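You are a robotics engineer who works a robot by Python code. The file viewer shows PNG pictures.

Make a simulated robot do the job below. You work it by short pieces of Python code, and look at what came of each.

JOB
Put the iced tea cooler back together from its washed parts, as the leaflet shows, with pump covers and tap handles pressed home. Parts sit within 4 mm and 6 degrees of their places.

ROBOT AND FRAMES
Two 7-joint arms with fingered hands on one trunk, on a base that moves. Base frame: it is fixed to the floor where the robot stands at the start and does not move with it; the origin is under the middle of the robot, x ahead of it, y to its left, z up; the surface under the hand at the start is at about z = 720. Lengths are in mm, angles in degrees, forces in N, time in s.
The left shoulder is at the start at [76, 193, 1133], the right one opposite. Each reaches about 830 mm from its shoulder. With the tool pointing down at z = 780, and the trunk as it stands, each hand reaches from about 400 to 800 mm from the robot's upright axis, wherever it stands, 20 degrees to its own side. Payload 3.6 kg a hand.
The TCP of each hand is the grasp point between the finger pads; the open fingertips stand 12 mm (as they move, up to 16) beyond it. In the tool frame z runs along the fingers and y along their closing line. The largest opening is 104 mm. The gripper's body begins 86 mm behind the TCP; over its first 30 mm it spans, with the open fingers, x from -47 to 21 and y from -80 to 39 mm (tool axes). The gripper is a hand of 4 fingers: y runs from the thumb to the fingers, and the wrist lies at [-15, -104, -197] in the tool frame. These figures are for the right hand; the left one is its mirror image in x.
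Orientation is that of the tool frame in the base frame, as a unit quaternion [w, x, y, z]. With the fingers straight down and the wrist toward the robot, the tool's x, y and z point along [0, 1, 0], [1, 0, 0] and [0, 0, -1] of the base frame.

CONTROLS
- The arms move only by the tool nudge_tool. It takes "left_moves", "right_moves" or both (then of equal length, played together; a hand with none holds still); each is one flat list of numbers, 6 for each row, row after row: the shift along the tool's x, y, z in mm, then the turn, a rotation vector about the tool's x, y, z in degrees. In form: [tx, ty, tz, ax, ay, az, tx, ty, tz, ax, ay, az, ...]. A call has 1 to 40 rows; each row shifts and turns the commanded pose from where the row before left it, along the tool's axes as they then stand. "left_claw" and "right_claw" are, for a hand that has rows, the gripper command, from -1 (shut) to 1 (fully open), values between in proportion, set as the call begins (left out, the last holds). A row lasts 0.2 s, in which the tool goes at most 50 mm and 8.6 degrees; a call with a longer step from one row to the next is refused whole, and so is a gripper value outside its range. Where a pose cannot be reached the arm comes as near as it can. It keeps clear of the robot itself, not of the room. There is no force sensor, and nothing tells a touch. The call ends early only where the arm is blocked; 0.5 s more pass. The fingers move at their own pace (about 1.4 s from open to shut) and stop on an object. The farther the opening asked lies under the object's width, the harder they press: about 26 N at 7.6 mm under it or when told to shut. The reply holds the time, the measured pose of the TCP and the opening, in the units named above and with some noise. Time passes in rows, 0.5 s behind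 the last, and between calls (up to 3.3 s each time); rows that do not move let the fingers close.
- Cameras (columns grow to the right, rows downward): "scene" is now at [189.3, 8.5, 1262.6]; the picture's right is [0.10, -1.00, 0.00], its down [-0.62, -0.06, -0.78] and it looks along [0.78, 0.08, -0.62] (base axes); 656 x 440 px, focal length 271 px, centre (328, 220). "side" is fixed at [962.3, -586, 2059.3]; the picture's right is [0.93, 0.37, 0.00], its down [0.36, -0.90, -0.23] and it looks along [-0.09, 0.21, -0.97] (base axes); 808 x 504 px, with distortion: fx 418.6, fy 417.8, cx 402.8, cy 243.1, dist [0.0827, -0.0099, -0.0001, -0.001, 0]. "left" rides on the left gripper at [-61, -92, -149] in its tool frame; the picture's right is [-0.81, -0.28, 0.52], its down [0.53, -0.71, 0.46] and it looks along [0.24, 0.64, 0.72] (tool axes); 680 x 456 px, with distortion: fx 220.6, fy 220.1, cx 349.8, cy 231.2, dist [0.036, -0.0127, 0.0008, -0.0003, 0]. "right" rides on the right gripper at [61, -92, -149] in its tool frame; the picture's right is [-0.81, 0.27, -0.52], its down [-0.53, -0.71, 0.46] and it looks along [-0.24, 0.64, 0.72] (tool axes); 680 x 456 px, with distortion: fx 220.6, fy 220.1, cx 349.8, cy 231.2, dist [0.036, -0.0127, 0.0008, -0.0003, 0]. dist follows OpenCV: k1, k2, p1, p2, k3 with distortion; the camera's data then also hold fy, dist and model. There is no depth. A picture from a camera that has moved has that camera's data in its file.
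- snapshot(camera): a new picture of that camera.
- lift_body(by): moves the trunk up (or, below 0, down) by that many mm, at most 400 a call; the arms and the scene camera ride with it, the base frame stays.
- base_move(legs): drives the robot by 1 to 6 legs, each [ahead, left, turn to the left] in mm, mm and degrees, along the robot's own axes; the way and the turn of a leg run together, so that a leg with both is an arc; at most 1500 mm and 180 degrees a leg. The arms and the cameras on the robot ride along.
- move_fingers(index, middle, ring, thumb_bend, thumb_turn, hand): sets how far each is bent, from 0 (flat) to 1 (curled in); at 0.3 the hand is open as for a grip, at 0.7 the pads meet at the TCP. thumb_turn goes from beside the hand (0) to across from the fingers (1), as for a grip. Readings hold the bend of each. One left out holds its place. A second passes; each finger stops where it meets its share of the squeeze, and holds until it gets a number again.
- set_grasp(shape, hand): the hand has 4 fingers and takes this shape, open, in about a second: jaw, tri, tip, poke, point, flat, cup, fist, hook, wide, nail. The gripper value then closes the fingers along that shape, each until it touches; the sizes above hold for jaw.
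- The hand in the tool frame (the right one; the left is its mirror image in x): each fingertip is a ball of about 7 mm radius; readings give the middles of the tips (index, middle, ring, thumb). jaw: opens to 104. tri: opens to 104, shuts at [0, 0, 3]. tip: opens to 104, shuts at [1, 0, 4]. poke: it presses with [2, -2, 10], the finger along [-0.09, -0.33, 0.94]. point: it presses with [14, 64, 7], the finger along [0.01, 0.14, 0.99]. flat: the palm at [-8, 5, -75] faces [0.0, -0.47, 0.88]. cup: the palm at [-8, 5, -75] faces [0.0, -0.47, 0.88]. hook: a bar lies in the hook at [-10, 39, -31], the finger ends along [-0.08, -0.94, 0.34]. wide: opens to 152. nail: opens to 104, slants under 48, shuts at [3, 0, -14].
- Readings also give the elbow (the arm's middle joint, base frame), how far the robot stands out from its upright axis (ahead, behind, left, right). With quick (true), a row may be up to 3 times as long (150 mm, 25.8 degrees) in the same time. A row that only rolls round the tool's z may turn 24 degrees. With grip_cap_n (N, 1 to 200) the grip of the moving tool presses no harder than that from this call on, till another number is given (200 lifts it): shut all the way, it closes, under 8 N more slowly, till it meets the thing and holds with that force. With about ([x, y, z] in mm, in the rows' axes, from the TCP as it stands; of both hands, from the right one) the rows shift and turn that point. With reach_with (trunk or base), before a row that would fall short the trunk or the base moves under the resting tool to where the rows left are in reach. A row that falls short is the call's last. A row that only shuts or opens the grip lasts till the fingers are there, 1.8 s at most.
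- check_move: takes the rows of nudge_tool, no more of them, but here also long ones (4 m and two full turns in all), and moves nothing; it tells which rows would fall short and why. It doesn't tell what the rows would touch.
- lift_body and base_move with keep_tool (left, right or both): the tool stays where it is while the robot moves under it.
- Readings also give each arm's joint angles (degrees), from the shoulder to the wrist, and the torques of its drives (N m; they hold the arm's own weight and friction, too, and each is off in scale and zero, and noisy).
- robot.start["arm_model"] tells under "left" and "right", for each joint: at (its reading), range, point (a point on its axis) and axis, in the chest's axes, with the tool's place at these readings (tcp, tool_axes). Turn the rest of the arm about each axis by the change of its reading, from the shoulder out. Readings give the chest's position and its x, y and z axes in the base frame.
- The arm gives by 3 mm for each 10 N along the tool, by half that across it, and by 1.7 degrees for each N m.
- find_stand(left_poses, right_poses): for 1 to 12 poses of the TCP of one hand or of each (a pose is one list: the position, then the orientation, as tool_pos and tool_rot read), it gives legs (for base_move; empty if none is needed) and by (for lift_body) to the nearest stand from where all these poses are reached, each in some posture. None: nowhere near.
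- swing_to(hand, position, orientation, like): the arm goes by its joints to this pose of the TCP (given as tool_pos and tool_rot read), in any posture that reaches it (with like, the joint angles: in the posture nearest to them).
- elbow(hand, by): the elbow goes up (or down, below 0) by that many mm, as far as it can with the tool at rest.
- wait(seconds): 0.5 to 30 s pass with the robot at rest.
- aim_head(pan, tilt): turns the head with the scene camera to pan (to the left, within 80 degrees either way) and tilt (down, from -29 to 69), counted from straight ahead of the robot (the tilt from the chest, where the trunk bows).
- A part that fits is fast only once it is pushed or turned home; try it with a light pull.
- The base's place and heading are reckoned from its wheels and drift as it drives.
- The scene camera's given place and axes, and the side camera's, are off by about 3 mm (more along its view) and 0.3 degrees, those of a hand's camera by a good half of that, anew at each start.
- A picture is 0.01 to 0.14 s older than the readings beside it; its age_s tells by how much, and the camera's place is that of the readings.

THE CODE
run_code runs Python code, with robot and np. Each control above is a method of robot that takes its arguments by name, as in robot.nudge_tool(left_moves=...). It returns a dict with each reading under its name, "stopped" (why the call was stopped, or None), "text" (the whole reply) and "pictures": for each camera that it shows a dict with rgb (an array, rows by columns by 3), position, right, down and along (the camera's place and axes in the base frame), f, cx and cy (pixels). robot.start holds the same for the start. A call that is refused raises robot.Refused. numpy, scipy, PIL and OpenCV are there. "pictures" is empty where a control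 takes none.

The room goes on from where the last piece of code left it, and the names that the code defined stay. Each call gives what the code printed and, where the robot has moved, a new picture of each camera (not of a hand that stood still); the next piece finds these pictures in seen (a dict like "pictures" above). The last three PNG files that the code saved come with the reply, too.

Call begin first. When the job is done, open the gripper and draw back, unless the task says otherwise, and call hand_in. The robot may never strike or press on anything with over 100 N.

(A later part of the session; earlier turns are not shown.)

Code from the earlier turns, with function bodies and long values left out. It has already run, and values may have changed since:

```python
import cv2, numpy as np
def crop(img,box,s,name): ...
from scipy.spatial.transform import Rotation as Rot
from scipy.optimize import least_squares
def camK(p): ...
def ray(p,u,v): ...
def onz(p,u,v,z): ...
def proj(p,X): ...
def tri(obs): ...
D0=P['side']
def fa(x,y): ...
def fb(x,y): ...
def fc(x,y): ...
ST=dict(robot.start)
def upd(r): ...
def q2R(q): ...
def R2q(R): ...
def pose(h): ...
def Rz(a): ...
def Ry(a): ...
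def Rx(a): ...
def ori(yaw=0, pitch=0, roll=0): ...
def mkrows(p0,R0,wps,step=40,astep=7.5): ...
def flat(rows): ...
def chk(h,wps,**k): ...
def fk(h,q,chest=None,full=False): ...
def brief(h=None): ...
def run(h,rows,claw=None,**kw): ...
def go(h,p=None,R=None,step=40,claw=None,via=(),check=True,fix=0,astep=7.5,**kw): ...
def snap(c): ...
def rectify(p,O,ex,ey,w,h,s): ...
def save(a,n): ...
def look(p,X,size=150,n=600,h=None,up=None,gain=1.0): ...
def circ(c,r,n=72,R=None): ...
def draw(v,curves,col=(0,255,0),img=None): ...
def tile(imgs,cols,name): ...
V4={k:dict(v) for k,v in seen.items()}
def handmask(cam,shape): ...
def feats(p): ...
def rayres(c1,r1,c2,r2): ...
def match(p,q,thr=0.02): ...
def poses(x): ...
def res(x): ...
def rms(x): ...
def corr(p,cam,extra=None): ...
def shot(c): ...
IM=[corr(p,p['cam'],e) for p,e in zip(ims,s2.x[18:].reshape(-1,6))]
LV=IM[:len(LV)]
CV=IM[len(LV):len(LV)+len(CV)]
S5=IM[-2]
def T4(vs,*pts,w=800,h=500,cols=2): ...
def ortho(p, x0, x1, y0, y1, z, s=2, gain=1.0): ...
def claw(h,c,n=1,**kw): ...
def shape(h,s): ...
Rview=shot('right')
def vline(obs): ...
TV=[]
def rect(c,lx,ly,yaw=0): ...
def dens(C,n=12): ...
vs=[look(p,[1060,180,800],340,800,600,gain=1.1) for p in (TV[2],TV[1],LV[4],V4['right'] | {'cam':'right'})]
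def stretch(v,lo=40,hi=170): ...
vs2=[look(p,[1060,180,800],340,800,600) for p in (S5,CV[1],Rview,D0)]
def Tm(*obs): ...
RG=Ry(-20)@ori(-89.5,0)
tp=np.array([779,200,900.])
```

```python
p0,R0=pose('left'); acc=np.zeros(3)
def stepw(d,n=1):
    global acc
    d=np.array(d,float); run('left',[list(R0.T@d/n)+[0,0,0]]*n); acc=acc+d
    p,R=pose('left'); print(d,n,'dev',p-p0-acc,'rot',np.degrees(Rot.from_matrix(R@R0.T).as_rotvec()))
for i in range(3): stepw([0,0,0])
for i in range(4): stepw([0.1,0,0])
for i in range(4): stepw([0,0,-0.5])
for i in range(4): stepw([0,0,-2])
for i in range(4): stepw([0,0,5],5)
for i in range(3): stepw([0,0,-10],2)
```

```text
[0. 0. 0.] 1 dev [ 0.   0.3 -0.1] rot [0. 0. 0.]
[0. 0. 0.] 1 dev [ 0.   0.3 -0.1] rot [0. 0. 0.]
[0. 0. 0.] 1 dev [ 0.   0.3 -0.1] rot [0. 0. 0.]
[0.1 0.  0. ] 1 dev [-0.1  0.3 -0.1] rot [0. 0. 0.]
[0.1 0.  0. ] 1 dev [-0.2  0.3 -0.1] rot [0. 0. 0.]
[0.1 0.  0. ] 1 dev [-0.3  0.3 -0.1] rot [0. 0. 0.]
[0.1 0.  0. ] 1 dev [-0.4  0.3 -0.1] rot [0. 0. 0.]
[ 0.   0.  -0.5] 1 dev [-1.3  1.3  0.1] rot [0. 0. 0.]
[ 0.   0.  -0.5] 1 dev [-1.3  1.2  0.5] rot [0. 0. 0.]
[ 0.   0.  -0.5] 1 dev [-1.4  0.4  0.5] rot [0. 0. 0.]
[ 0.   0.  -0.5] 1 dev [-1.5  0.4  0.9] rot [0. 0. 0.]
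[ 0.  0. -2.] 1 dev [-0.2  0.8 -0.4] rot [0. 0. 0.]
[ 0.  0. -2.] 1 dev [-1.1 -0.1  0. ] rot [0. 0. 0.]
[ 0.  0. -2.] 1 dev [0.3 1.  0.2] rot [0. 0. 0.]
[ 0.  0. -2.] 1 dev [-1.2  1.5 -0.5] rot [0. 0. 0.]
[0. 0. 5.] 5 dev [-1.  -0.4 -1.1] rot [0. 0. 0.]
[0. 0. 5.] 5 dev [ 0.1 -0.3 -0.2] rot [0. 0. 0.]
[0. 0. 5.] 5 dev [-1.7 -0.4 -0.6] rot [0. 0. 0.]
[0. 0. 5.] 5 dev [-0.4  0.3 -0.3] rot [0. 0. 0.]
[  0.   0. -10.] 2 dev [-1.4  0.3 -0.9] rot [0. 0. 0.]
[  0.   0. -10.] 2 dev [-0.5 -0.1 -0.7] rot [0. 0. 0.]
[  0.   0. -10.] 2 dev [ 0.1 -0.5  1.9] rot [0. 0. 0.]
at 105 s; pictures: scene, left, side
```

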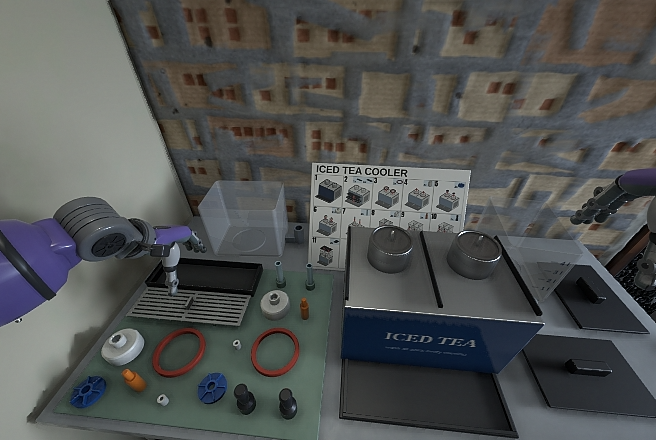

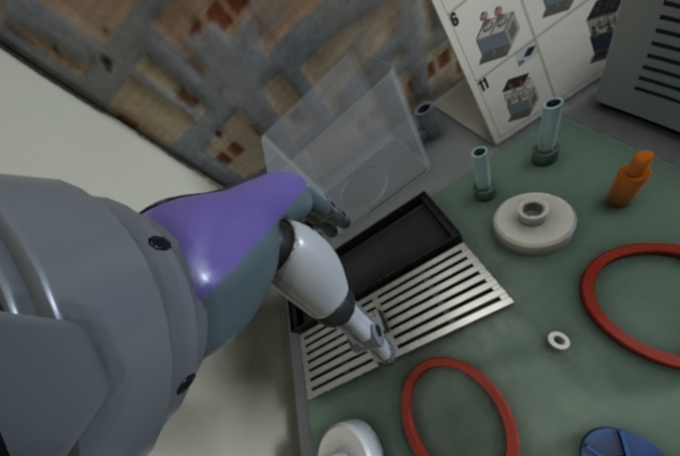

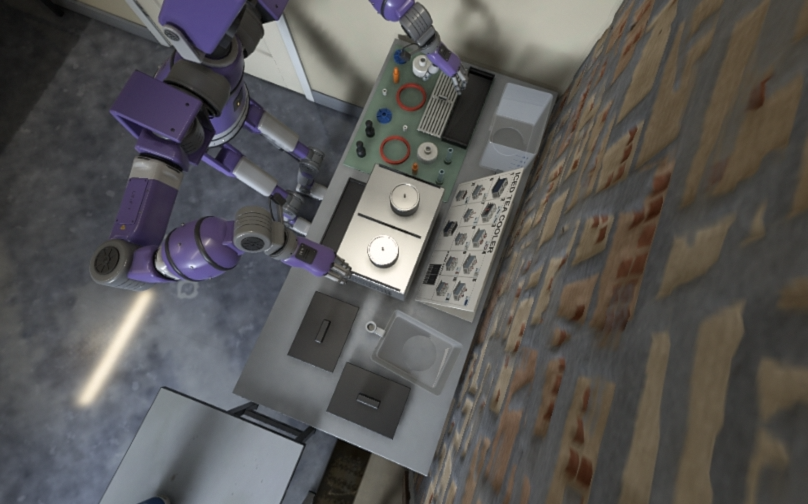

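```python
def nominal(cam):
    p=robot.start['pictures'][cam]; R=q2R(robot.start[cam+'_tool_rot']); t=np.array(robot.start[cam+'_tool_pos'])
    return R.T@(p['position']-t), R.T@camK(p)[2].T
for c in('left','right'): print(nominal(c))
p0,R0=pose('left'); acc=np.zeros(3)
c0=snap('left')['position']; L=[]
for d in [[0,0,2]]*4+[[0,0,-5]]*3+[[3,0,0]]*3+[[0,-0.5,0]]*4:
    d=np.array(d,float); r=run('left',[list(R0.T@d)+[0,0,0]]); acc=acc+d
    pc=r['pictures']['left']; L.append(pc)
    print(d,'dev',pose('left')[0]-p0-acc,'cam',pc['position']-c0-acc,'fk',fk('left',ST['left_joint angles'])[0]-p0-acc,np.round(pc['along'],4).tolist(),ST['left_tool_rot'])
```

```text
(array([ -60.8,  -91.3, -148.2]), array([[-0.81,  0.53,  0.24],
       [-0.27, -0.71,  0.64],
       [ 0.52,  0.46,  0.72]]))
(array([  62.49,  -93.01, -149.26]), array([[-0.81, -0.53, -0.24],
       [ 0.27, -0.71,  0.65],
       [-0.52,  0.46,  0.72]]))
Traceback (most recent call last):
  File "code24", line 10, in <module>
    pc=r['pictures']['left']; L.append(pc)
       ~~~~~~~~~~~~~^^^^^^^^
KeyError: 'left'
at 108 s; pictures: scene, side
```

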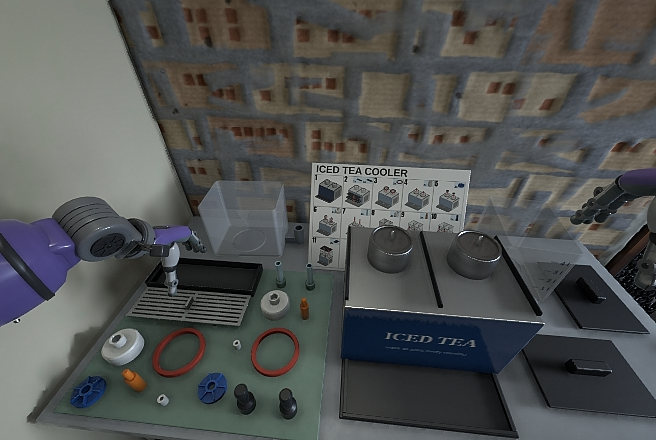

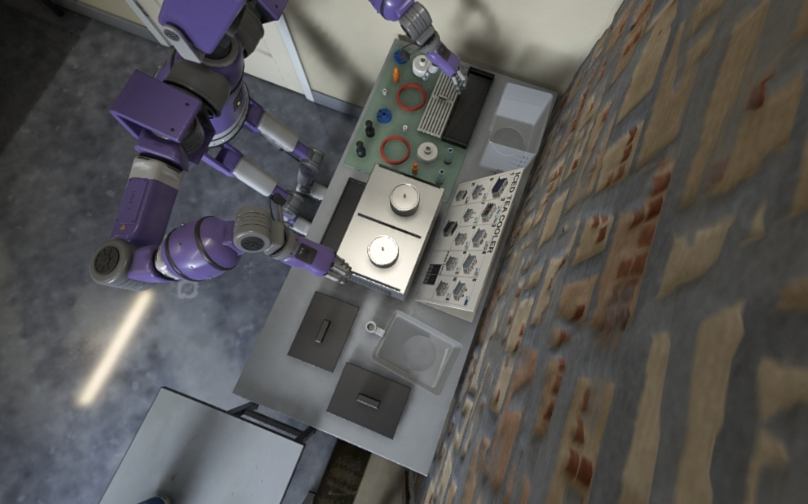

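```python
p0,R0=pose('left'); acc=np.zeros(3)
c0=snap('left')['position']; L=[]
for d in [[0,0,2]]*4+[[0,0,-5]]*3+[[3,0,0]]*3+[[0,-0.5,0]]*4:
    d=np.array(d,float); r=run('left',[list(R0.T@d)+[0,0,0]]); acc=acc+d
    pc=snap('left'); L.append(pc)
    print(d,'dev',pose('left')[0]-p0-acc,'cam',pc['position']-c0-acc,'fk',fk('left',ST['left_joint angles'])[0]-p0-acc,np.round(pc['along'],4).tolist(),ST['left_tool_rot'])
```

```text
[0. 0. 2.] dev [-0.3 -0.2 -0.6] cam [-0.3 -0.1  1.1] fk [-1.25 -1.04 -0.54] [0.6408, 0.2461, -0.7272] [-0.002, 0.706, 0.708, -0.002]
[0. 0. 2.] dev [-1.   0.  -0.9] cam [-0.4  1.2  0.6] fk [-1.21 -0.92 -0.18] [0.6402, 0.2475, -0.7273] [-0.002, 0.706, 0.708, -0.002]
[0. 0. 2.] dev [-0.7 -0.4 -0.3] cam [-0.1 -0.1  1. ] fk [-1.53 -1.   -0.79] [0.641, 0.2451, -0.7274] [-0.002, 0.706, 0.708, -0.002]
[0. 0. 2.] dev [ 0.6  0.2 -1.5] cam [ 1.3  2.4 -0.6] fk [-0.06 -0.77 -0.53] [0.6393, 0.2478, -0.728] [-0.002, 0.706, 0.708, -0.002]
[ 0.  0. -5.] dev [-0.8 -0.8 -1.1] cam [-0.4  1.8 -0.6] fk [-0.81 -0.07 -0.03] [0.6402, 0.2453, -0.728] [-0.002, 0.706, 0.708, -0.002]
[ 0.  0. -5.] dev [-0.8  0.2 -1.4] cam [0.4 1.2 0.9] fk [-0.94  0.18  0.47] [0.6418, 0.2474, -0.7258] [-0.002, 0.706, 0.708, -0.002]
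[ 0.  0. -5.] dev [-0.3  0.3 -0.7] cam [ 0.8 -0.6  0.9] fk [-1.24 -0.26 -0.6 ] [0.6394, 0.2478, -0.7278] [-0.002, 0.706, 0.708, -0.002]
[3. 0. 0.] dev [-0.1  0.5 -0.1] cam [0.4 1.2 0.4] fk [-0.82 -0.73 -0.46] [0.6407, 0.2471, -0.727] [-0.002, 0.706, 0.708, -0.002]
[3. 0. 0.] dev [-1.9  0.3 -1. ] cam [0.5 1.4 0.6] fk [-2.12  0.58 -1.06] [0.6395, 0.2467, -0.7281] [-0.002, 0.706, 0.708, -0.002]
[3. 0. 0.] dev [-0.2  0.7 -0.9] cam [1.2 1.4 0.9] fk [-1.65  0.74 -1.17] [0.6388, 0.2449, -0.7293] [-0.002, 0.706, 0.708, -0.002]
[ 0.  -0.5  0. ] dev [-0.5  0.1 -1.8] cam [ 1.3  0.9 -1.3] fk [-1.59  0.3  -1.11] [0.64, 0.2476, -0.7274] [-0.002, 0.706, 0.708, -0.002]
[ 0.  -0.5  0. ] dev [-0.4  0.5 -1.7] cam [ 1.3  1.4 -1.2] fk [-1.31  1.03 -0.45] [0.6401, 0.2473, -0.7273] [-0.002, 0.706, 0.708, -0.002]
[ 0.  -0.5  0. ] dev [-0.4  1.  -1.7] cam [ 1.3  1.9 -1.2] fk [-1.04  1.3  -0.29] [0.6401, 0.2472, -0.7274] [-0.002, 0.706, 0.708, -0.002]
[ 0.  -0.5  0. ] dev [-0.1  0.4 -0.5] cam [ 1.3  1.9 -0.8] fk [-1.68  1.41 -0.38] [0.6403, 0.2472, -0.7273] [-0.002, 0.706, 0.708, -0.002]
at 119 s; pictures: scene, left, side
```

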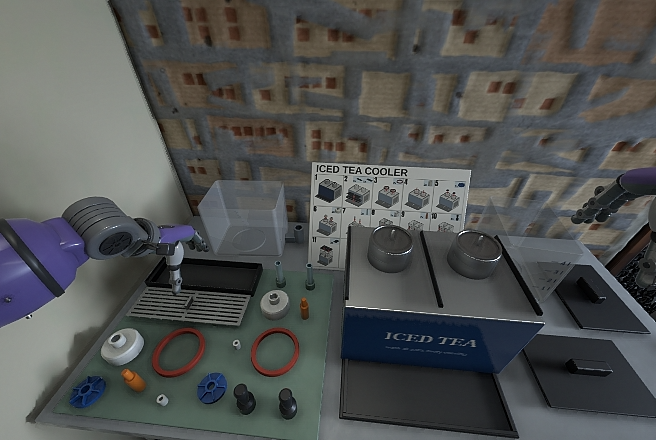

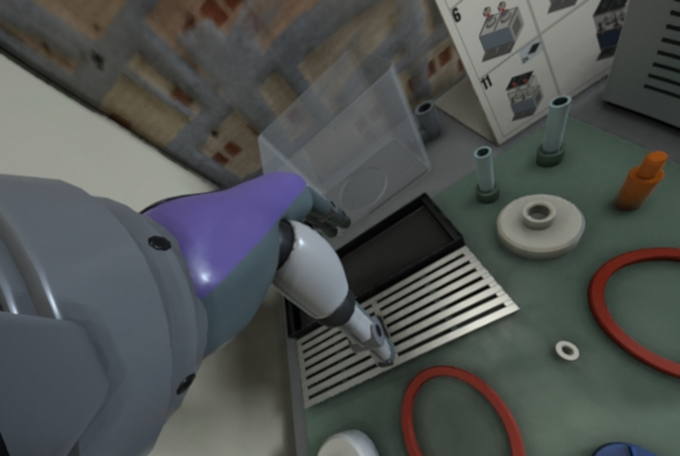

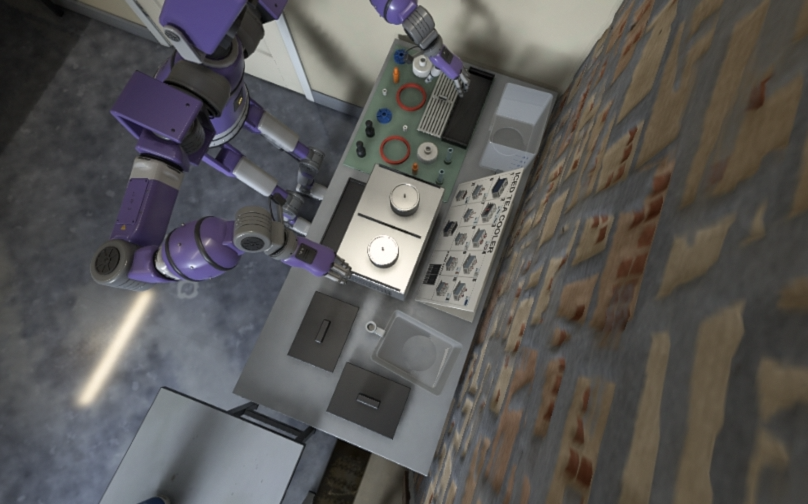

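```python
rng=np.random.default_rng(1)
sam={'left':[],'right':[]}
for i in range(12):
    row=np.r_[rng.uniform(-4,4,3),rng.uniform(-2,2,3)]
    for s_ in (1,-1):
        r=upd(robot.nudge_tool(left_moves=flat([row*s_]),right_moves=flat([row*s_])))
        for h in sam:
            pc=snap(h); t,R=pose(h)
            sam[h].append((R.T@(pc['position']-t),R.T@camK(pc)[2].T))
NOM={}
for h in sam:
    t=np.array([s[0] for s in sam[h]]); Rm=Rot.from_matrix(np.array([s[1] for s in sam[h]]))
    NOM[h]=(t.mean(0),Rm.mean().as_matrix())
    print(h,t.mean(0),t.std(0),np.round(Rm.mean().as_matrix().T,4).tolist(),np.degrees((Rm*Rm.mean().inv()).as_rotvec()).std(0))
```

```text
left [ -61.34  -91.43 -149.23] [0.74 0.95 0.92] [[-0.8103, -0.2752, 0.5173], [0.533, -0.7129, 0.4557], [0.2434, 0.645, 0.7244]] [0.06 0.09 0.07]
right [  62.07  -92.03 -149.53] [0.92 1.16 0.97] [[-0.8103, 0.2756, -0.5172], [-0.5331, -0.7131, 0.4552], [-0.2434, 0.6446, 0.7247]] [0.1  0.09 0.08]
at 143 s; pictures: scene, side
```

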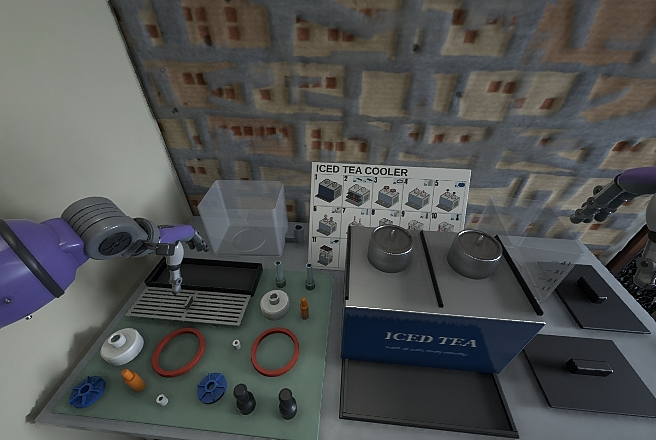

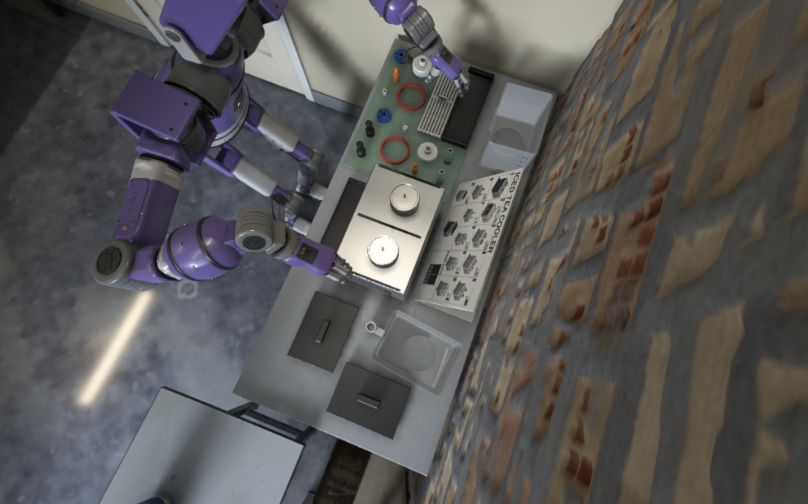

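```python
NOM['left']=(np.array([-61.45,-91.7,-149.35]),NOM['left'][1]); NOM['right']=(np.array([61.45,-91.7,-149.35]),NOM['right'][1])
def skew(v): return np.array([[0,-v[2],v[1]],[v[2],0,-v[0]],[-v[1],v[0],0]])
EST={}
def resync(*hs):
    for h in hs or ('left','right'):
        p,R=pose(h); EST[h]=dict(p=p,R=R,P=np.diag([.7**2]*3+[np.radians(.12)**2]*3),last=p.copy(),lastc=None,contact=False)
def kupd(h,z,H,Rn):
    e=EST[h]; P_=e['P']; K=P_@H.T@np.linalg.inv(H@P_@H.T+Rn); dx=K@z
    e['p']=e['p']+dx[:3]; e['R']=Rot.from_rotvec(dx[3:]).as_matrix()@e['R']; e['P']=(np.eye(6)-K@H)@P_
def propagate(h,rows):
    e=EST[h]; p,R=e['p'].copy(),e['R'].copy(); L=0;A=0
    for r in rows:
        r=np.array(r,float); p+=R@r[:3]; R=R@Rot.from_rotvec(np.radians(r[3:])).as_matrix(); L+=np.linalg.norm(r[:3]);A+=np.linalg.norm(r[3:])
    F=np.eye(6); F[:3,3:]=-skew(p-e['p'])
    q=L+4*A
    e['P']=F@e['P']@F.T+np.diag([(0.01 if q>0 else 0)+q*0.002]*3+[np.radians(.01)**2*q*0.3]*3); e['p'],e['R']=p,R
def dev(h):
    p,R=pose(h); e=EST[h]; return p-e['p'],np.degrees(Rot.from_matrix(R@e['R'].T).as_rotvec())
def measure(h,contact=False):
    e=EST[h]; d,a=dev(h); p,R=pose(h)
    e['contact']=contact or np.linalg.norm(d)>4 or np.linalg.norm(a)>1.0
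    if e['contact']:
        if not contact: print('!! deviation',d,a)
        return
    if np.linalg.norm(p-e['last'])>0.45:
        kupd(h,np.r_[d,np.radians(a)],np.eye(6),np.diag([.7**2]*3+[np.radians(.15)**2]*3)); e['last']=p.copy()
def run(h,rows,claw=None,contact=False,**kw):
    r=None
    for i in range(0,len(rows),40):
        a={h+'_moves':flat(rows[i:i+40])}
        if claw is not None: a[h+'_claw']=claw
        r=upd(robot.nudge_tool(**a,**kw))
        if r['stopped']:
            print('STOPPED:',r['stopped']); resync(h); raise RuntimeError('stopped')
        propagate(h,rows[i:i+40]); measure(h,contact)
    return r
def cur(h): return EST[h]['p'].copy(),EST[h]['R'].copy()
def go(h,p=None,R=None,step=40,claw=None,via=(),check=True,fix=0,astep=7.5,contact=False,quiet=False,**kw):
    p0,R0=cur(h)
    if p is None: p=p0
    if R is None: R=R0
    p=np.array(p,float)
    wps=list(via)+[(p,R)]
    if check:
        t=robot.check_move(**{h+'_moves':flat(mkrows(p0,R0,wps,step=100,astep=15))})['text']
        if 'would fall short' in t:
            print(t); raise RuntimeError('short')
    r=run(h,mkrows(p0,R0,wps,step=step,astep=astep),claw,contact,**kw)
    for i in range(fix):
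        p1,R1=cur(h); r=run(h,mkrows(p1,R1,[(p,R)]),None,contact)
    p1,R1=cur(h); d,a=dev(h)
    if not quiet: print('go',h,'est',p1,'meas-est',d,a,'w',ST[h+'_gripper_width'])
    return r
def chk(h,wps,**k):
    p,R=cur(h)
    return robot.check_move(**{h+'_moves':flat(mkrows(p,R,wps,step=5000,astep=60))})['text']
def rel(h,d,**k): return go(h,cur(h)[0]+np.array(d,float),None,**k)
def shot(c):
    p=dict(snap(c))
    if c in EST:
        e=EST[c]; t,Rm=NOM[c]
        Rc=camK(p)[2].T; U,_,Vt=np.linalg.svd(Rc); Rc=U@Vt
        if not e['contact']:
            off=e['R']@t; d=p['position']-(e['p']+off); a=Rot.from_matrix(Rc@(e['R']@Rm).T).as_rotvec()
            if np.linalg.norm(d)>4.5: print('!! cam deviation',d)
            elif e['lastc'] is None or np.linalg.norm(p['position']-e['lastc'])>0.45:
                H=np.eye(6); H[:3,3:]=-skew(off)
                kupd(c,np.r_[d,a],H,np.diag([.7**2]*3+[np.radians(.12)**2]*3)); e['lastc']=p['position'].copy()
            p['position']=e['p']+e['R']@t; p['right'],p['down'],p['along']=(e['R']@Rm).T
            p['tool']=cur(c)
        else:
            Rt=Rc@Rm.T; p['tool']=(p['position']-Rt@t,Rt)
    return corr(p,c)
def claw(h,c,n=3,**kw): return run(h,[[0]*6]*n,claw=c,**kw)
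def wid(w): return float(np.clip(w/52-1,-1,1))
def tips(h):
    p,R=cur(h); return np.array(ST[h+'_fingertips'])@R.T+p
resync()
shape('left','tip')
go('left',[779,237,860],RG,claw=wid(26))
go('left',[779,237,785],RG,fix=1)
print(tips('left'),ST['left_fingertips'],ST['left_elbow'])
a=shot('left'); b=shot('scene')
tile([draw(look(p,[779,237,760],140,600),[[t] for t in tips('left')[[0,3]]]+[dens(rect([779.5,237.5,753.5],27,6.5,0.5))]) for p in (a,b)],2,'a.png')
```

```text
go left est [779.   236.27 859.91] meas-est [-0.   -0.27 -0.01] [-0.16  0.09 -0.05] w 26.3
go left est [779.3  237.26 784.97] meas-est [ 0.5   0.44 -0.07] [ 0.06 -0.1  -0.01] w 26.4
[[780.93 217.46 780.98]
 [770.8  240.6  832.11]
 [782.86 244.54 846.2 ]
 [780.7  258.26 781.76]] [[0.0, 19.8, 4.3], [8.2, -3.3, -47.2], [24.4, -7.1, -56.3], [0.4, -21.0, 3.5]] [450.5, 295.2, 1055.5]
at 150 s; pictures: scene, left, side, a.png
```

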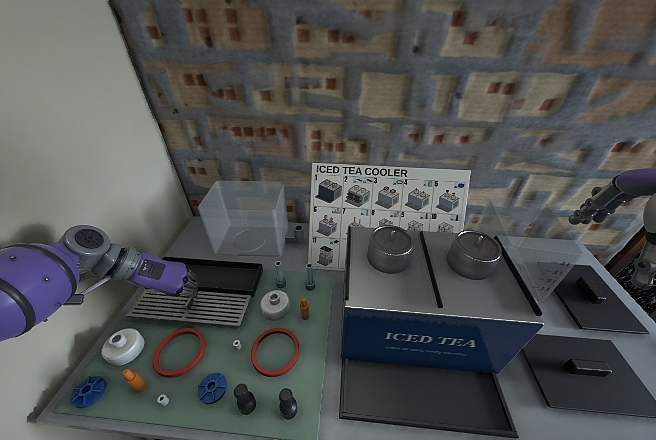

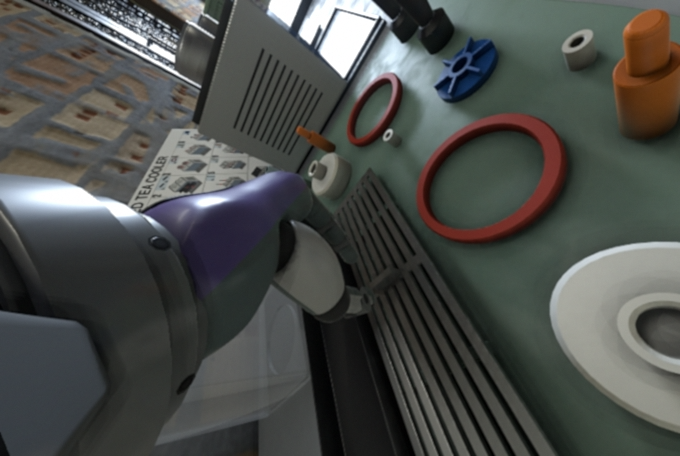

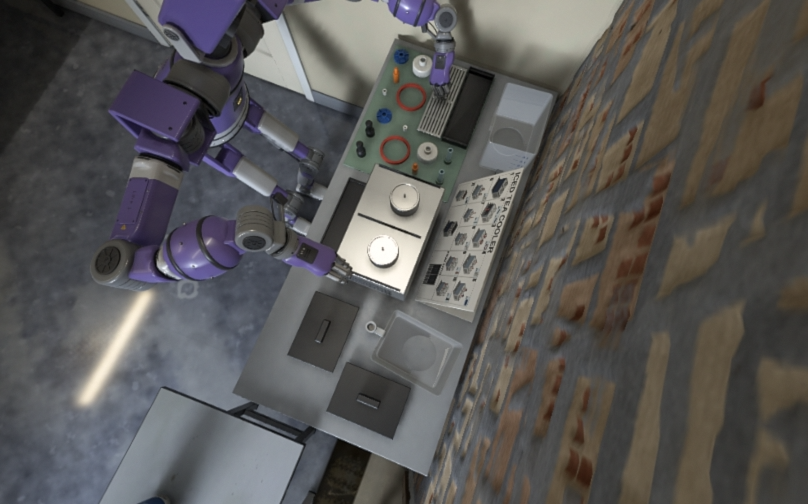

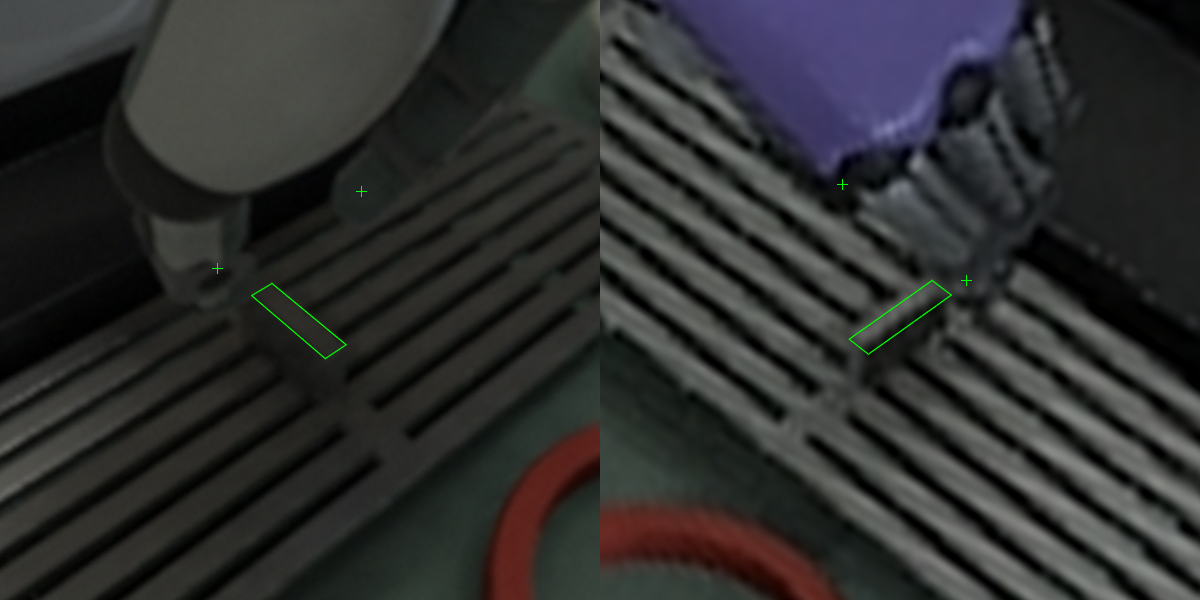

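```python
go('left',[778,237.3,752.5],RG,step=10)
claw('left',-1,6,grip_cap_n=15); print(ST['left_gripper_width'],ST['left_fingertips'],dev('left'))
rel('left',[0,0,5],step=2.5)
a=shot('left'); b=shot('scene')
cu=[dens(rect([779.5,237,745],83,279,0.5))]
tile([draw(look(p,[779,237,745],330,800,500,gain=1.4),cu) for p in (a,b)],2,'a.png')
print(ST['left_gripper_width'],ST['left_fingertips'])
```

```text
go left est [778.11 236.72 752.87] meas-est [ 0.19 -1.32  0.83] [-0.   -0.12 -0.03] w 26.4
5.3 [[-3.9, 5.2, 3.2], [9.0, -3.0, -51.0], [25.4, -6.7, -60.1], [-2.2, -11.3, 2.4]] (array([ 0.64, -0.84,  1.26]), array([-0.2 ,  0.29,  0.04]))
go left est [778.32 236.52 758.07] meas-est [ 0.28  0.28 -0.57] [0.02 0.35 0.07] w 3.7
3.7 [[-0.6, 6.2, 4.3], [7.7, -2.5, -57.9], [25.2, -5.1, -65.2], [-0.5, -11.2, 2.6]]
at 157 s; pictures: scene, left, side, a.png
```

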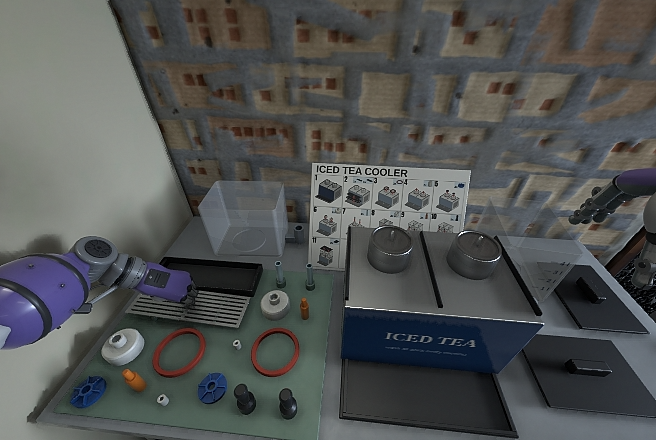

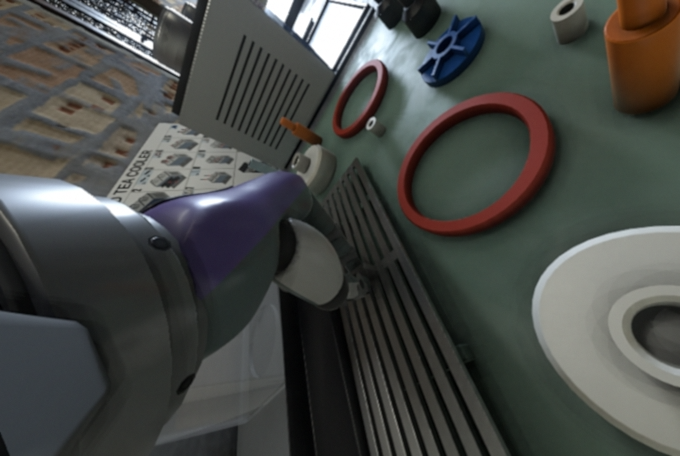

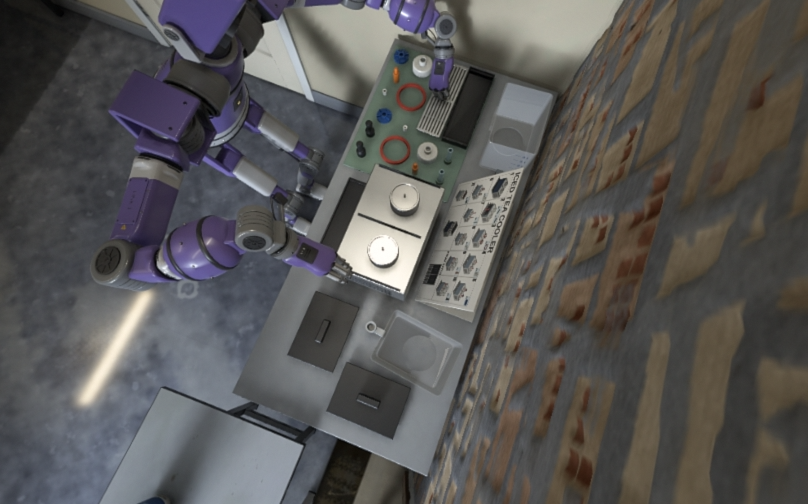

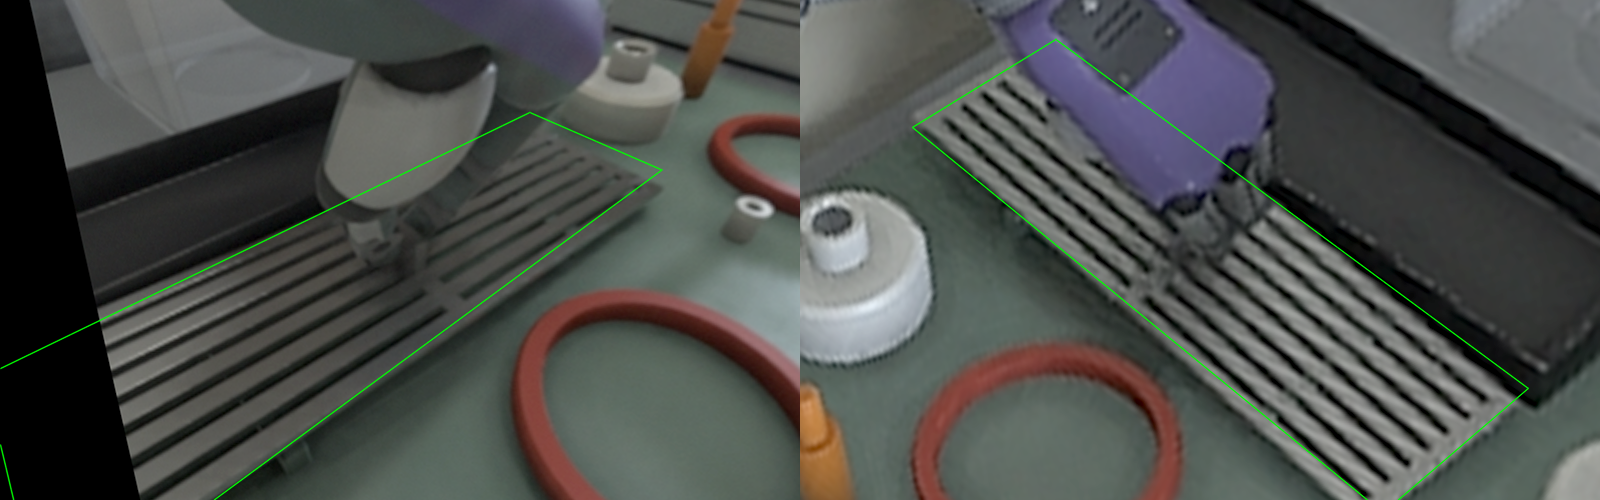

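```python
rel('left',[-20,0,0],step=5)
rel('left',[0,0,-5],step=2.5)
claw('left',wid(26),4)
rel('left',[0,0,60],step=15)
shape('left','jaw')
go('left',[850,242,880],ori(0.5),claw=1,via=[([780,242,880],ori(-45,0))])
a=shot('left'); b=shot('scene')
tile([ortho(p,700,950,60,420,741,2.2,1.5) for p in (a,b)],2,'a.png')
print(ST['left_fingertips'])
```

```text
go left est [758.18 236.75 758.14] meas-est [-1.08  0.45  0.16] [-0.09  0.24  0.04] w 3.1
go left est [758.03 236.82 753.48] meas-est [-0.53  0.28  1.32] [-0.08  0.21  0.03] w 1.9
go left est [758.17 236.34 813.77] meas-est [ 0.13 -1.14  0.33] [ 0.14  0.16 -0.04] w 25.1
go left est [850.   242.44 880.  ] meas-est [0.   0.16 0.  ] [-0.09 -0.    0.17] w 99.3
[[-6.6, 59.1, 3.5], [10.4, 58.6, 3.3], [27.4, 60.4, -0.3], [0.1, -58.7, 2.0]]
at 170 s; pictures: scene, left, side, a.png
```

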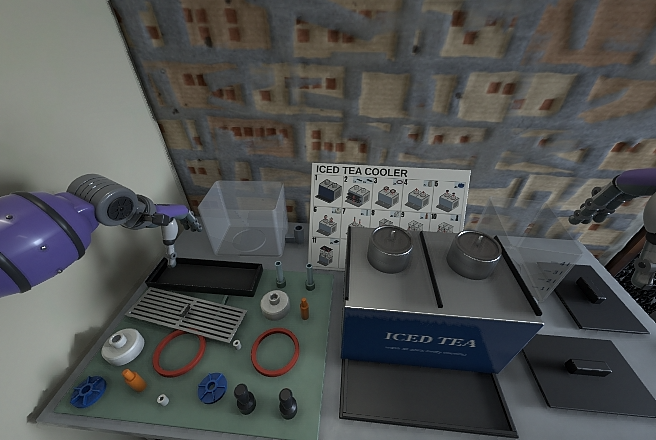

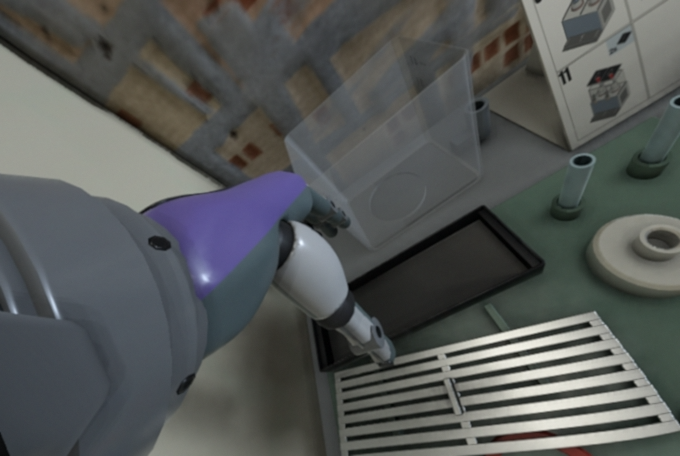

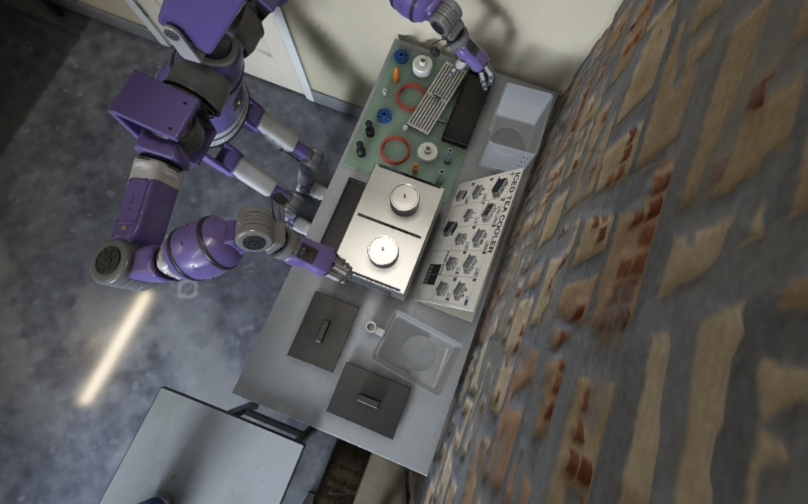

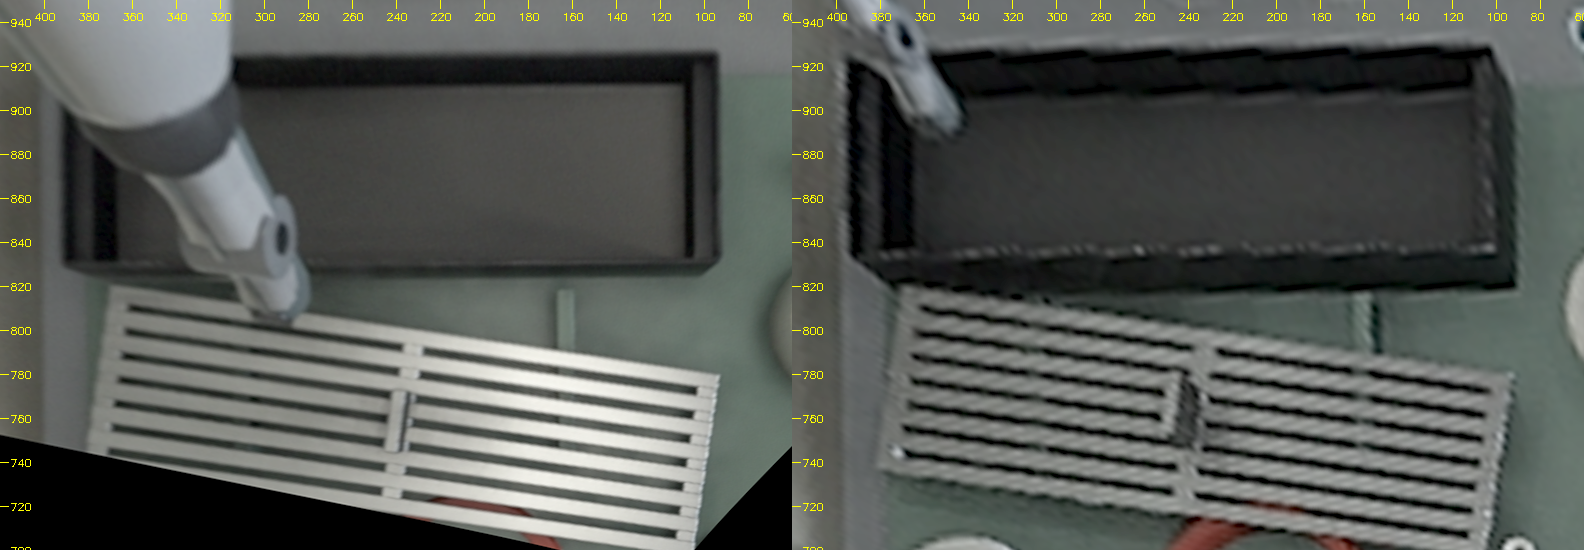

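```python
go('left',[874,240,790],ori(0.5),fix=1,step=25)
print(tips('left'))
go('left',[874,240,741],ori(0.5),step=10)
claw('left',-1,6,grip_cap_n=22); print(ST['left_gripper_width'],ST['left_fingertips'],dev('left'))
rel('left',[0,0,25],step=5)
print(ST['left_gripper_width'],ST['left_fingertips'])
a=shot('left'); b=shot('scene')
cu=[dens(rect([874,242,750+25],94,292,0.5))]
tile([draw(look(p,[874,242,765],380,800,500,gain=1.4),cu) for p in (a,b)],2,'a.png')
```

```text
go left est [873.38 240.22 789.86] meas-est [-1.18  0.28 -0.26] [0.25 0.12 0.11] w 99.3
[[932.54 234.17 786.31]
 [931.88 251.17 786.53]
 [933.52 268.18 790.15]
 [814.68 239.77 787.91]]
go left est [874.03 239.93 741.07] meas-est [ 0.17 -0.23  0.13] [0.19 0.19 0.12] w 99.3
92.4 [[-6.4, 54.4, 4.6], [11.9, 48.5, 3.9], [26.4, 48.7, -0.3], [-0.8, -56.9, 2.1]] (array([ 0.07, -0.41,  0.77]), array([0.16, 0.16, 0.03]))
go left est [874.08 239.67 766.3 ] meas-est [ 0.12 -0.37 -0.1 ] [ 0.13 -0.27 -0.04] w 92.5
92.5 [[-6.4, 54.4, 4.6], [11.1, 50.1, 4.1], [26.7, 49.3, 0.6], [-1.5, -56.2, 3.1]]
at 179 s; pictures: scene, left, side, a.png
```

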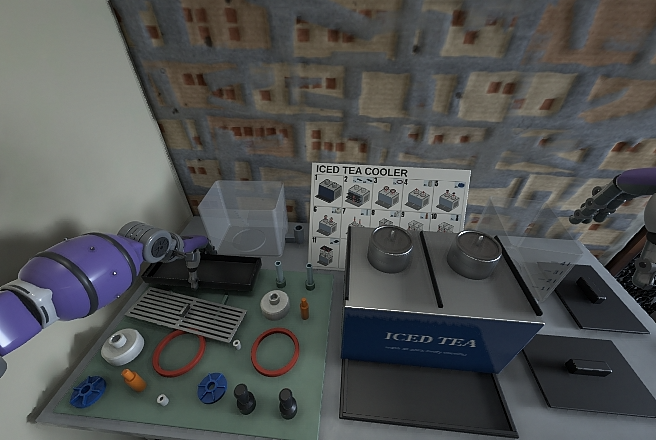

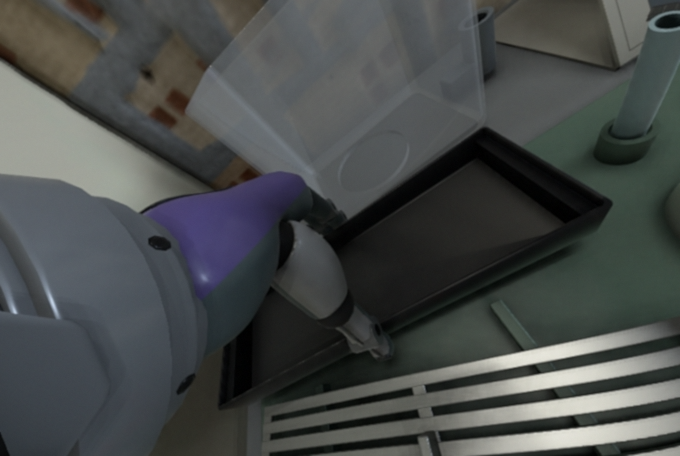

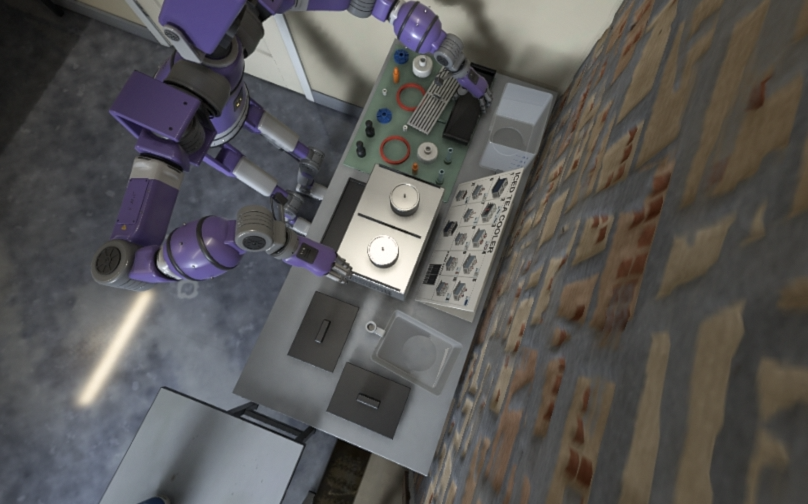

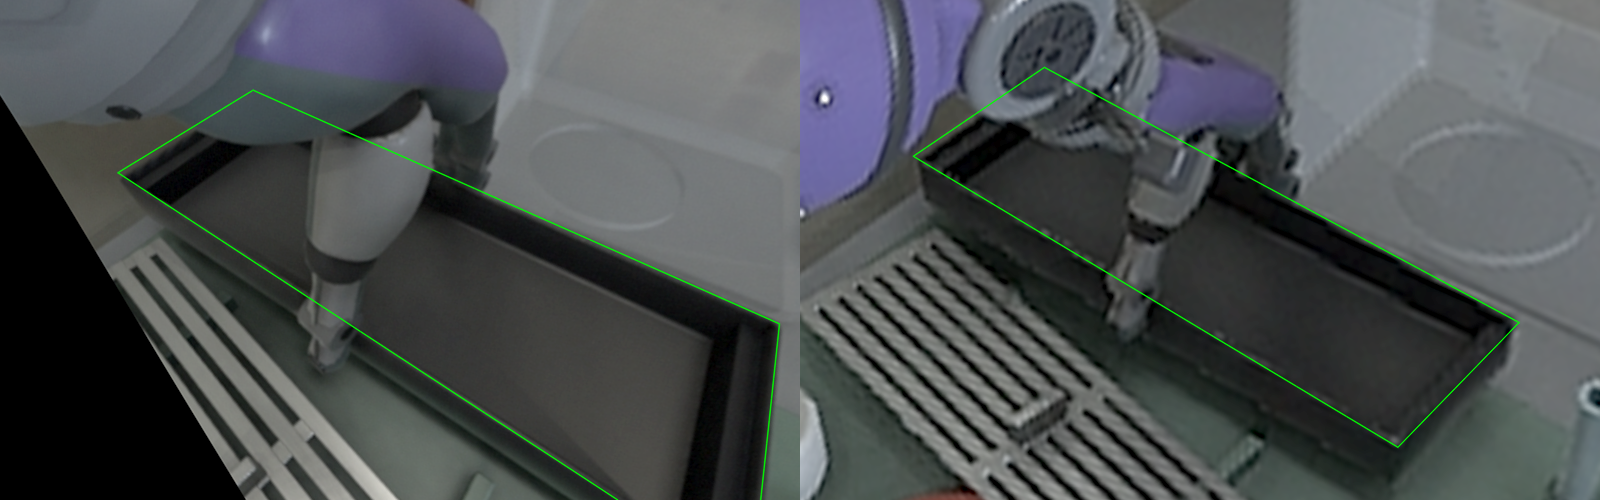

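```python
OFF=[np.eye(3),np.zeros(3)]
def pose(h): return OFF[0]@np.array(ST[h+'_tool_pos'],float)+OFF[1],OFF[0]@q2R(ST[h+'_tool_rot'])
def toodo(p,R): return [float(x) for x in OFF[0].T@(np.array(p,float)-OFF[1])]+R2q(OFF[0].T@R)
def snap(c):
    r=robot.snapshot(camera=c); p=dict(r['pictures'][c])
    if c!='side':
        p['position']=OFF[0]@p['position']+OFF[1]
        for k in('right','down','along'): p[k]=OFF[0]@p[k]
    return p
REF=[p for p in IM]
def reloc(pics,apply=True,full=False):
    C1=[];R1=[];C2=[];R2=[];TT=[]
    for p in pics:
        n0=sum(len(x) for x in TT)
        for q in REF:
            m=match(p,q,thr=0.04)
            if m is None or np.linalg.norm(p['position']-q['position'])<60: continue
            a,b,t=m; C1.append(np.tile(p['position'],(len(a),1)));R1.append(a@camK(p)[2]);C2.append(np.tile(q['position'],(len(a),1)));R2.append(b@camK(q)[2]);TT.append(t)
        print(p['cam'],sum(len(x) for x in TT)-n0,end='; ')
    C1,R1,C2,R2=map(np.vstack,(C1,R1,C2,R2));TT=np.concatenate(TT)
    o=np.array([800,-200,900.])
    def tf(x):
        R=Rot.from_rotvec(np.radians(x[3:])).as_matrix(); return R,o-R@o+x[:3]
    def f(x,raw=False):
        R,t=tf(x); d,_,_=rayres(C1@R.T+t,R1@R.T,C2,R2); r=d/TT*220
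        if raw: return r
        r=r/0.4
        return np.r_[np.sign(r)*np.sqrt(2*np.log1p(r*r/2))*0.4,x/np.array([30,30,1,.1,.1,2] if full else [30,30,.01,.001,.001,2])]
    s=least_squares(lambda x:np.r_[f(x,True)*0.1,x/np.array([30,30,.01,.001,.001,2])],np.zeros(6),loss='soft_l1',f_scale=0.1)
    s=least_squares(f,s.x)
    print('reloc',s.x,'med px',np.median(np.abs(f(np.zeros(6),True))).round(2),np.median(np.abs(f(s.x,True))).round(2))
    if apply:
        R,t=tf(s.x); OFF[0],OFF[1]=R@OFF[0],R@OFF[1]+t
        for e in EST.values():
            e['p']=R@e['p']+t; e['R']=R@e['R']; e['last']=R@e['last']+t
    return s.x
def base(legs,**k):
    r=upd(robot.base_move(legs=legs,**k)); print('base',r['stopped'],ST['robot x, y, heading']); resync(); return r
def trunk(by,**k):
    r=upd(robot.lift_body(by=by,**k)); print('trunk',r['stopped'],ST['chest position'],ST['trunk travel left (down, up)']); resync(); return r
def settle(h,n=3):
    # small free-air moves to average the readings
    for i in range(n):
        rel(h,[0,0,2],check=False,quiet=True); shot(h); rel(h,[0,0,-2],check=False,quiet=True); shot(h)
go('left',[800,200,1040],ori(0.5),via=[([850,240,900],None)],step=25)
base([[-120,0,0],[0,-330,0]])
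settle('left',2);settle('right',2)
pics=[shot(c) for c in('left','right','scene')]
for p in pics: reloc([p],apply=False)
reloc(pics)
brief()
```

```text
go left est [ 800.29  200.09 1040.41] meas-est [0.21 0.01 0.29] [-0.16 -0.06  0.1 ] w 92.9
base None [135.8, -467.6, 0.5]
left 2902; reloc [-2.25 -6.19 -0.   -0.    0.   -0.13] med px 0.88 0.16
right 283; reloc [-1.6  -7.81 -0.    0.    0.    0.16] med px 0.3 0.15
scene 2549; reloc [-1.26 -7.39 -0.   -0.    0.   -0.03] med px 0.42 0.1
left 2902; right 283; scene 2549; reloc [-1.85 -6.84 -0.   -0.    0.   -0.05] med px 0.69 0.14
left pos [ 677.13 -122.23 1039.7 ] z [0.0, -0.0, -1.0] y [1.0, 0.01, 0.0] w 92.5 q [88.3, 69.2, -46.7, 104.6, 66.2, -76.5, 30.4] elb [325.8, 11.5, 1146.5]
right pos [ 600.89 -802.36 1078.2 ] z [-0.0, -0.0, -1.0] y [1.0, -0.0, -0.0] w 98.1 q [103.2, 83.3, -59.1, 122.1, -105.1, 77.2, -140.8] elb [271.2, -967.5, 1193.8]
at 194 s; pictures: scene, right, left, side
```

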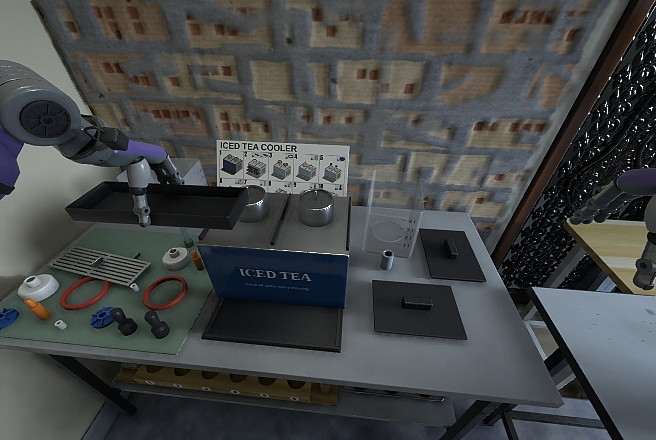

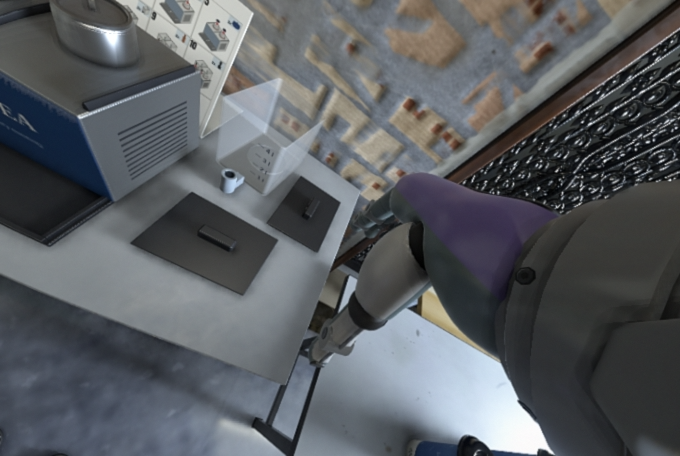

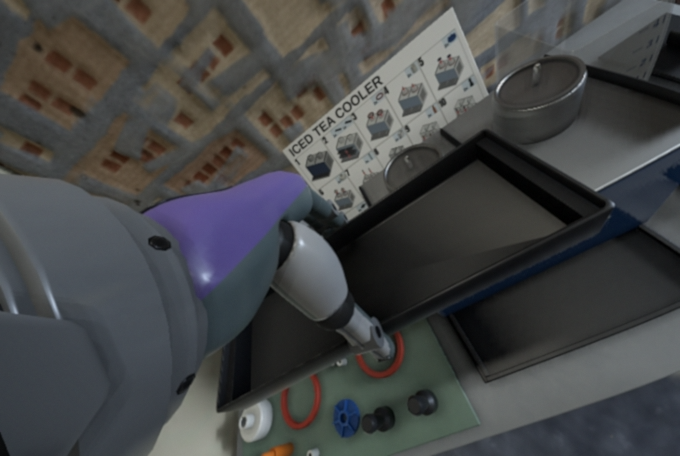

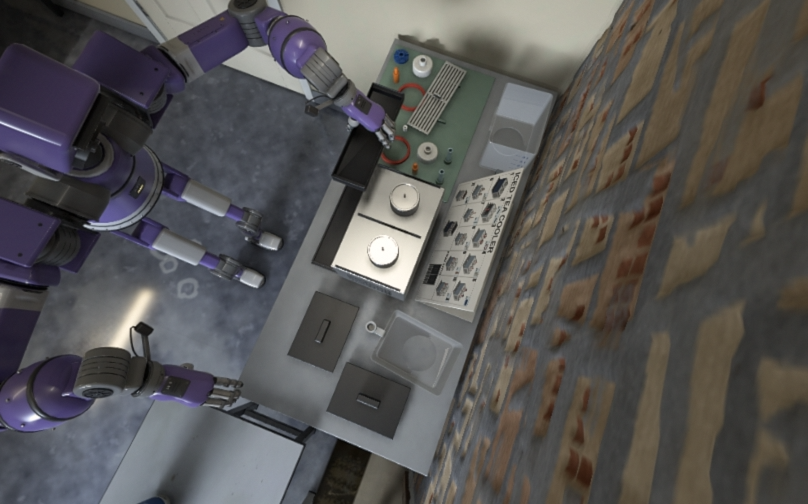

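```python
go('right',[620,-600,880],ori(35,10))
go('left',[610,-305,790],ori(0.5),via=[([605,-305,1030],None)],step=25,fix=1)
a=shot('left'); b=shot('scene'); c=shot('right')
t,R=cur('left')
shelf=[dens(rect([646,-303,731],97,296,0.5))]
cu=[dens(rect(t+[0,2,9],94,292,0.5)),dens(rect(t+[0,2,-17],94,292,0.5))]
tile([draw(v,shelf,(255,0,0),draw(v,cu)) for v in [look(p,[630,-303,760],400,800,500,gain=1.5) for p in (a,b,c)]+[look(c,[650,-440,760],200,800,500,gain=1.5)]],2,'a.png')
print(ST['left_fingertips'])
```

```text
go right est [ 619.59 -601.97  879.46] meas-est [-0.21 -1.   -0.26] [ 0.08 -0.11  0.1 ] w 98.1
go left est [ 609.66 -304.55  790.17] meas-est [-0.5   0.68  0.23] [-0.29  0.06  0.18] w 93.5
[[-6.5, 53.1, 4.8], [10.7, 49.1, 5.1], [26.6, 49.3, 2.2], [0.1, -58.6, 2.6]]
at 204 s; pictures: scene, right, left, side, a.png
```

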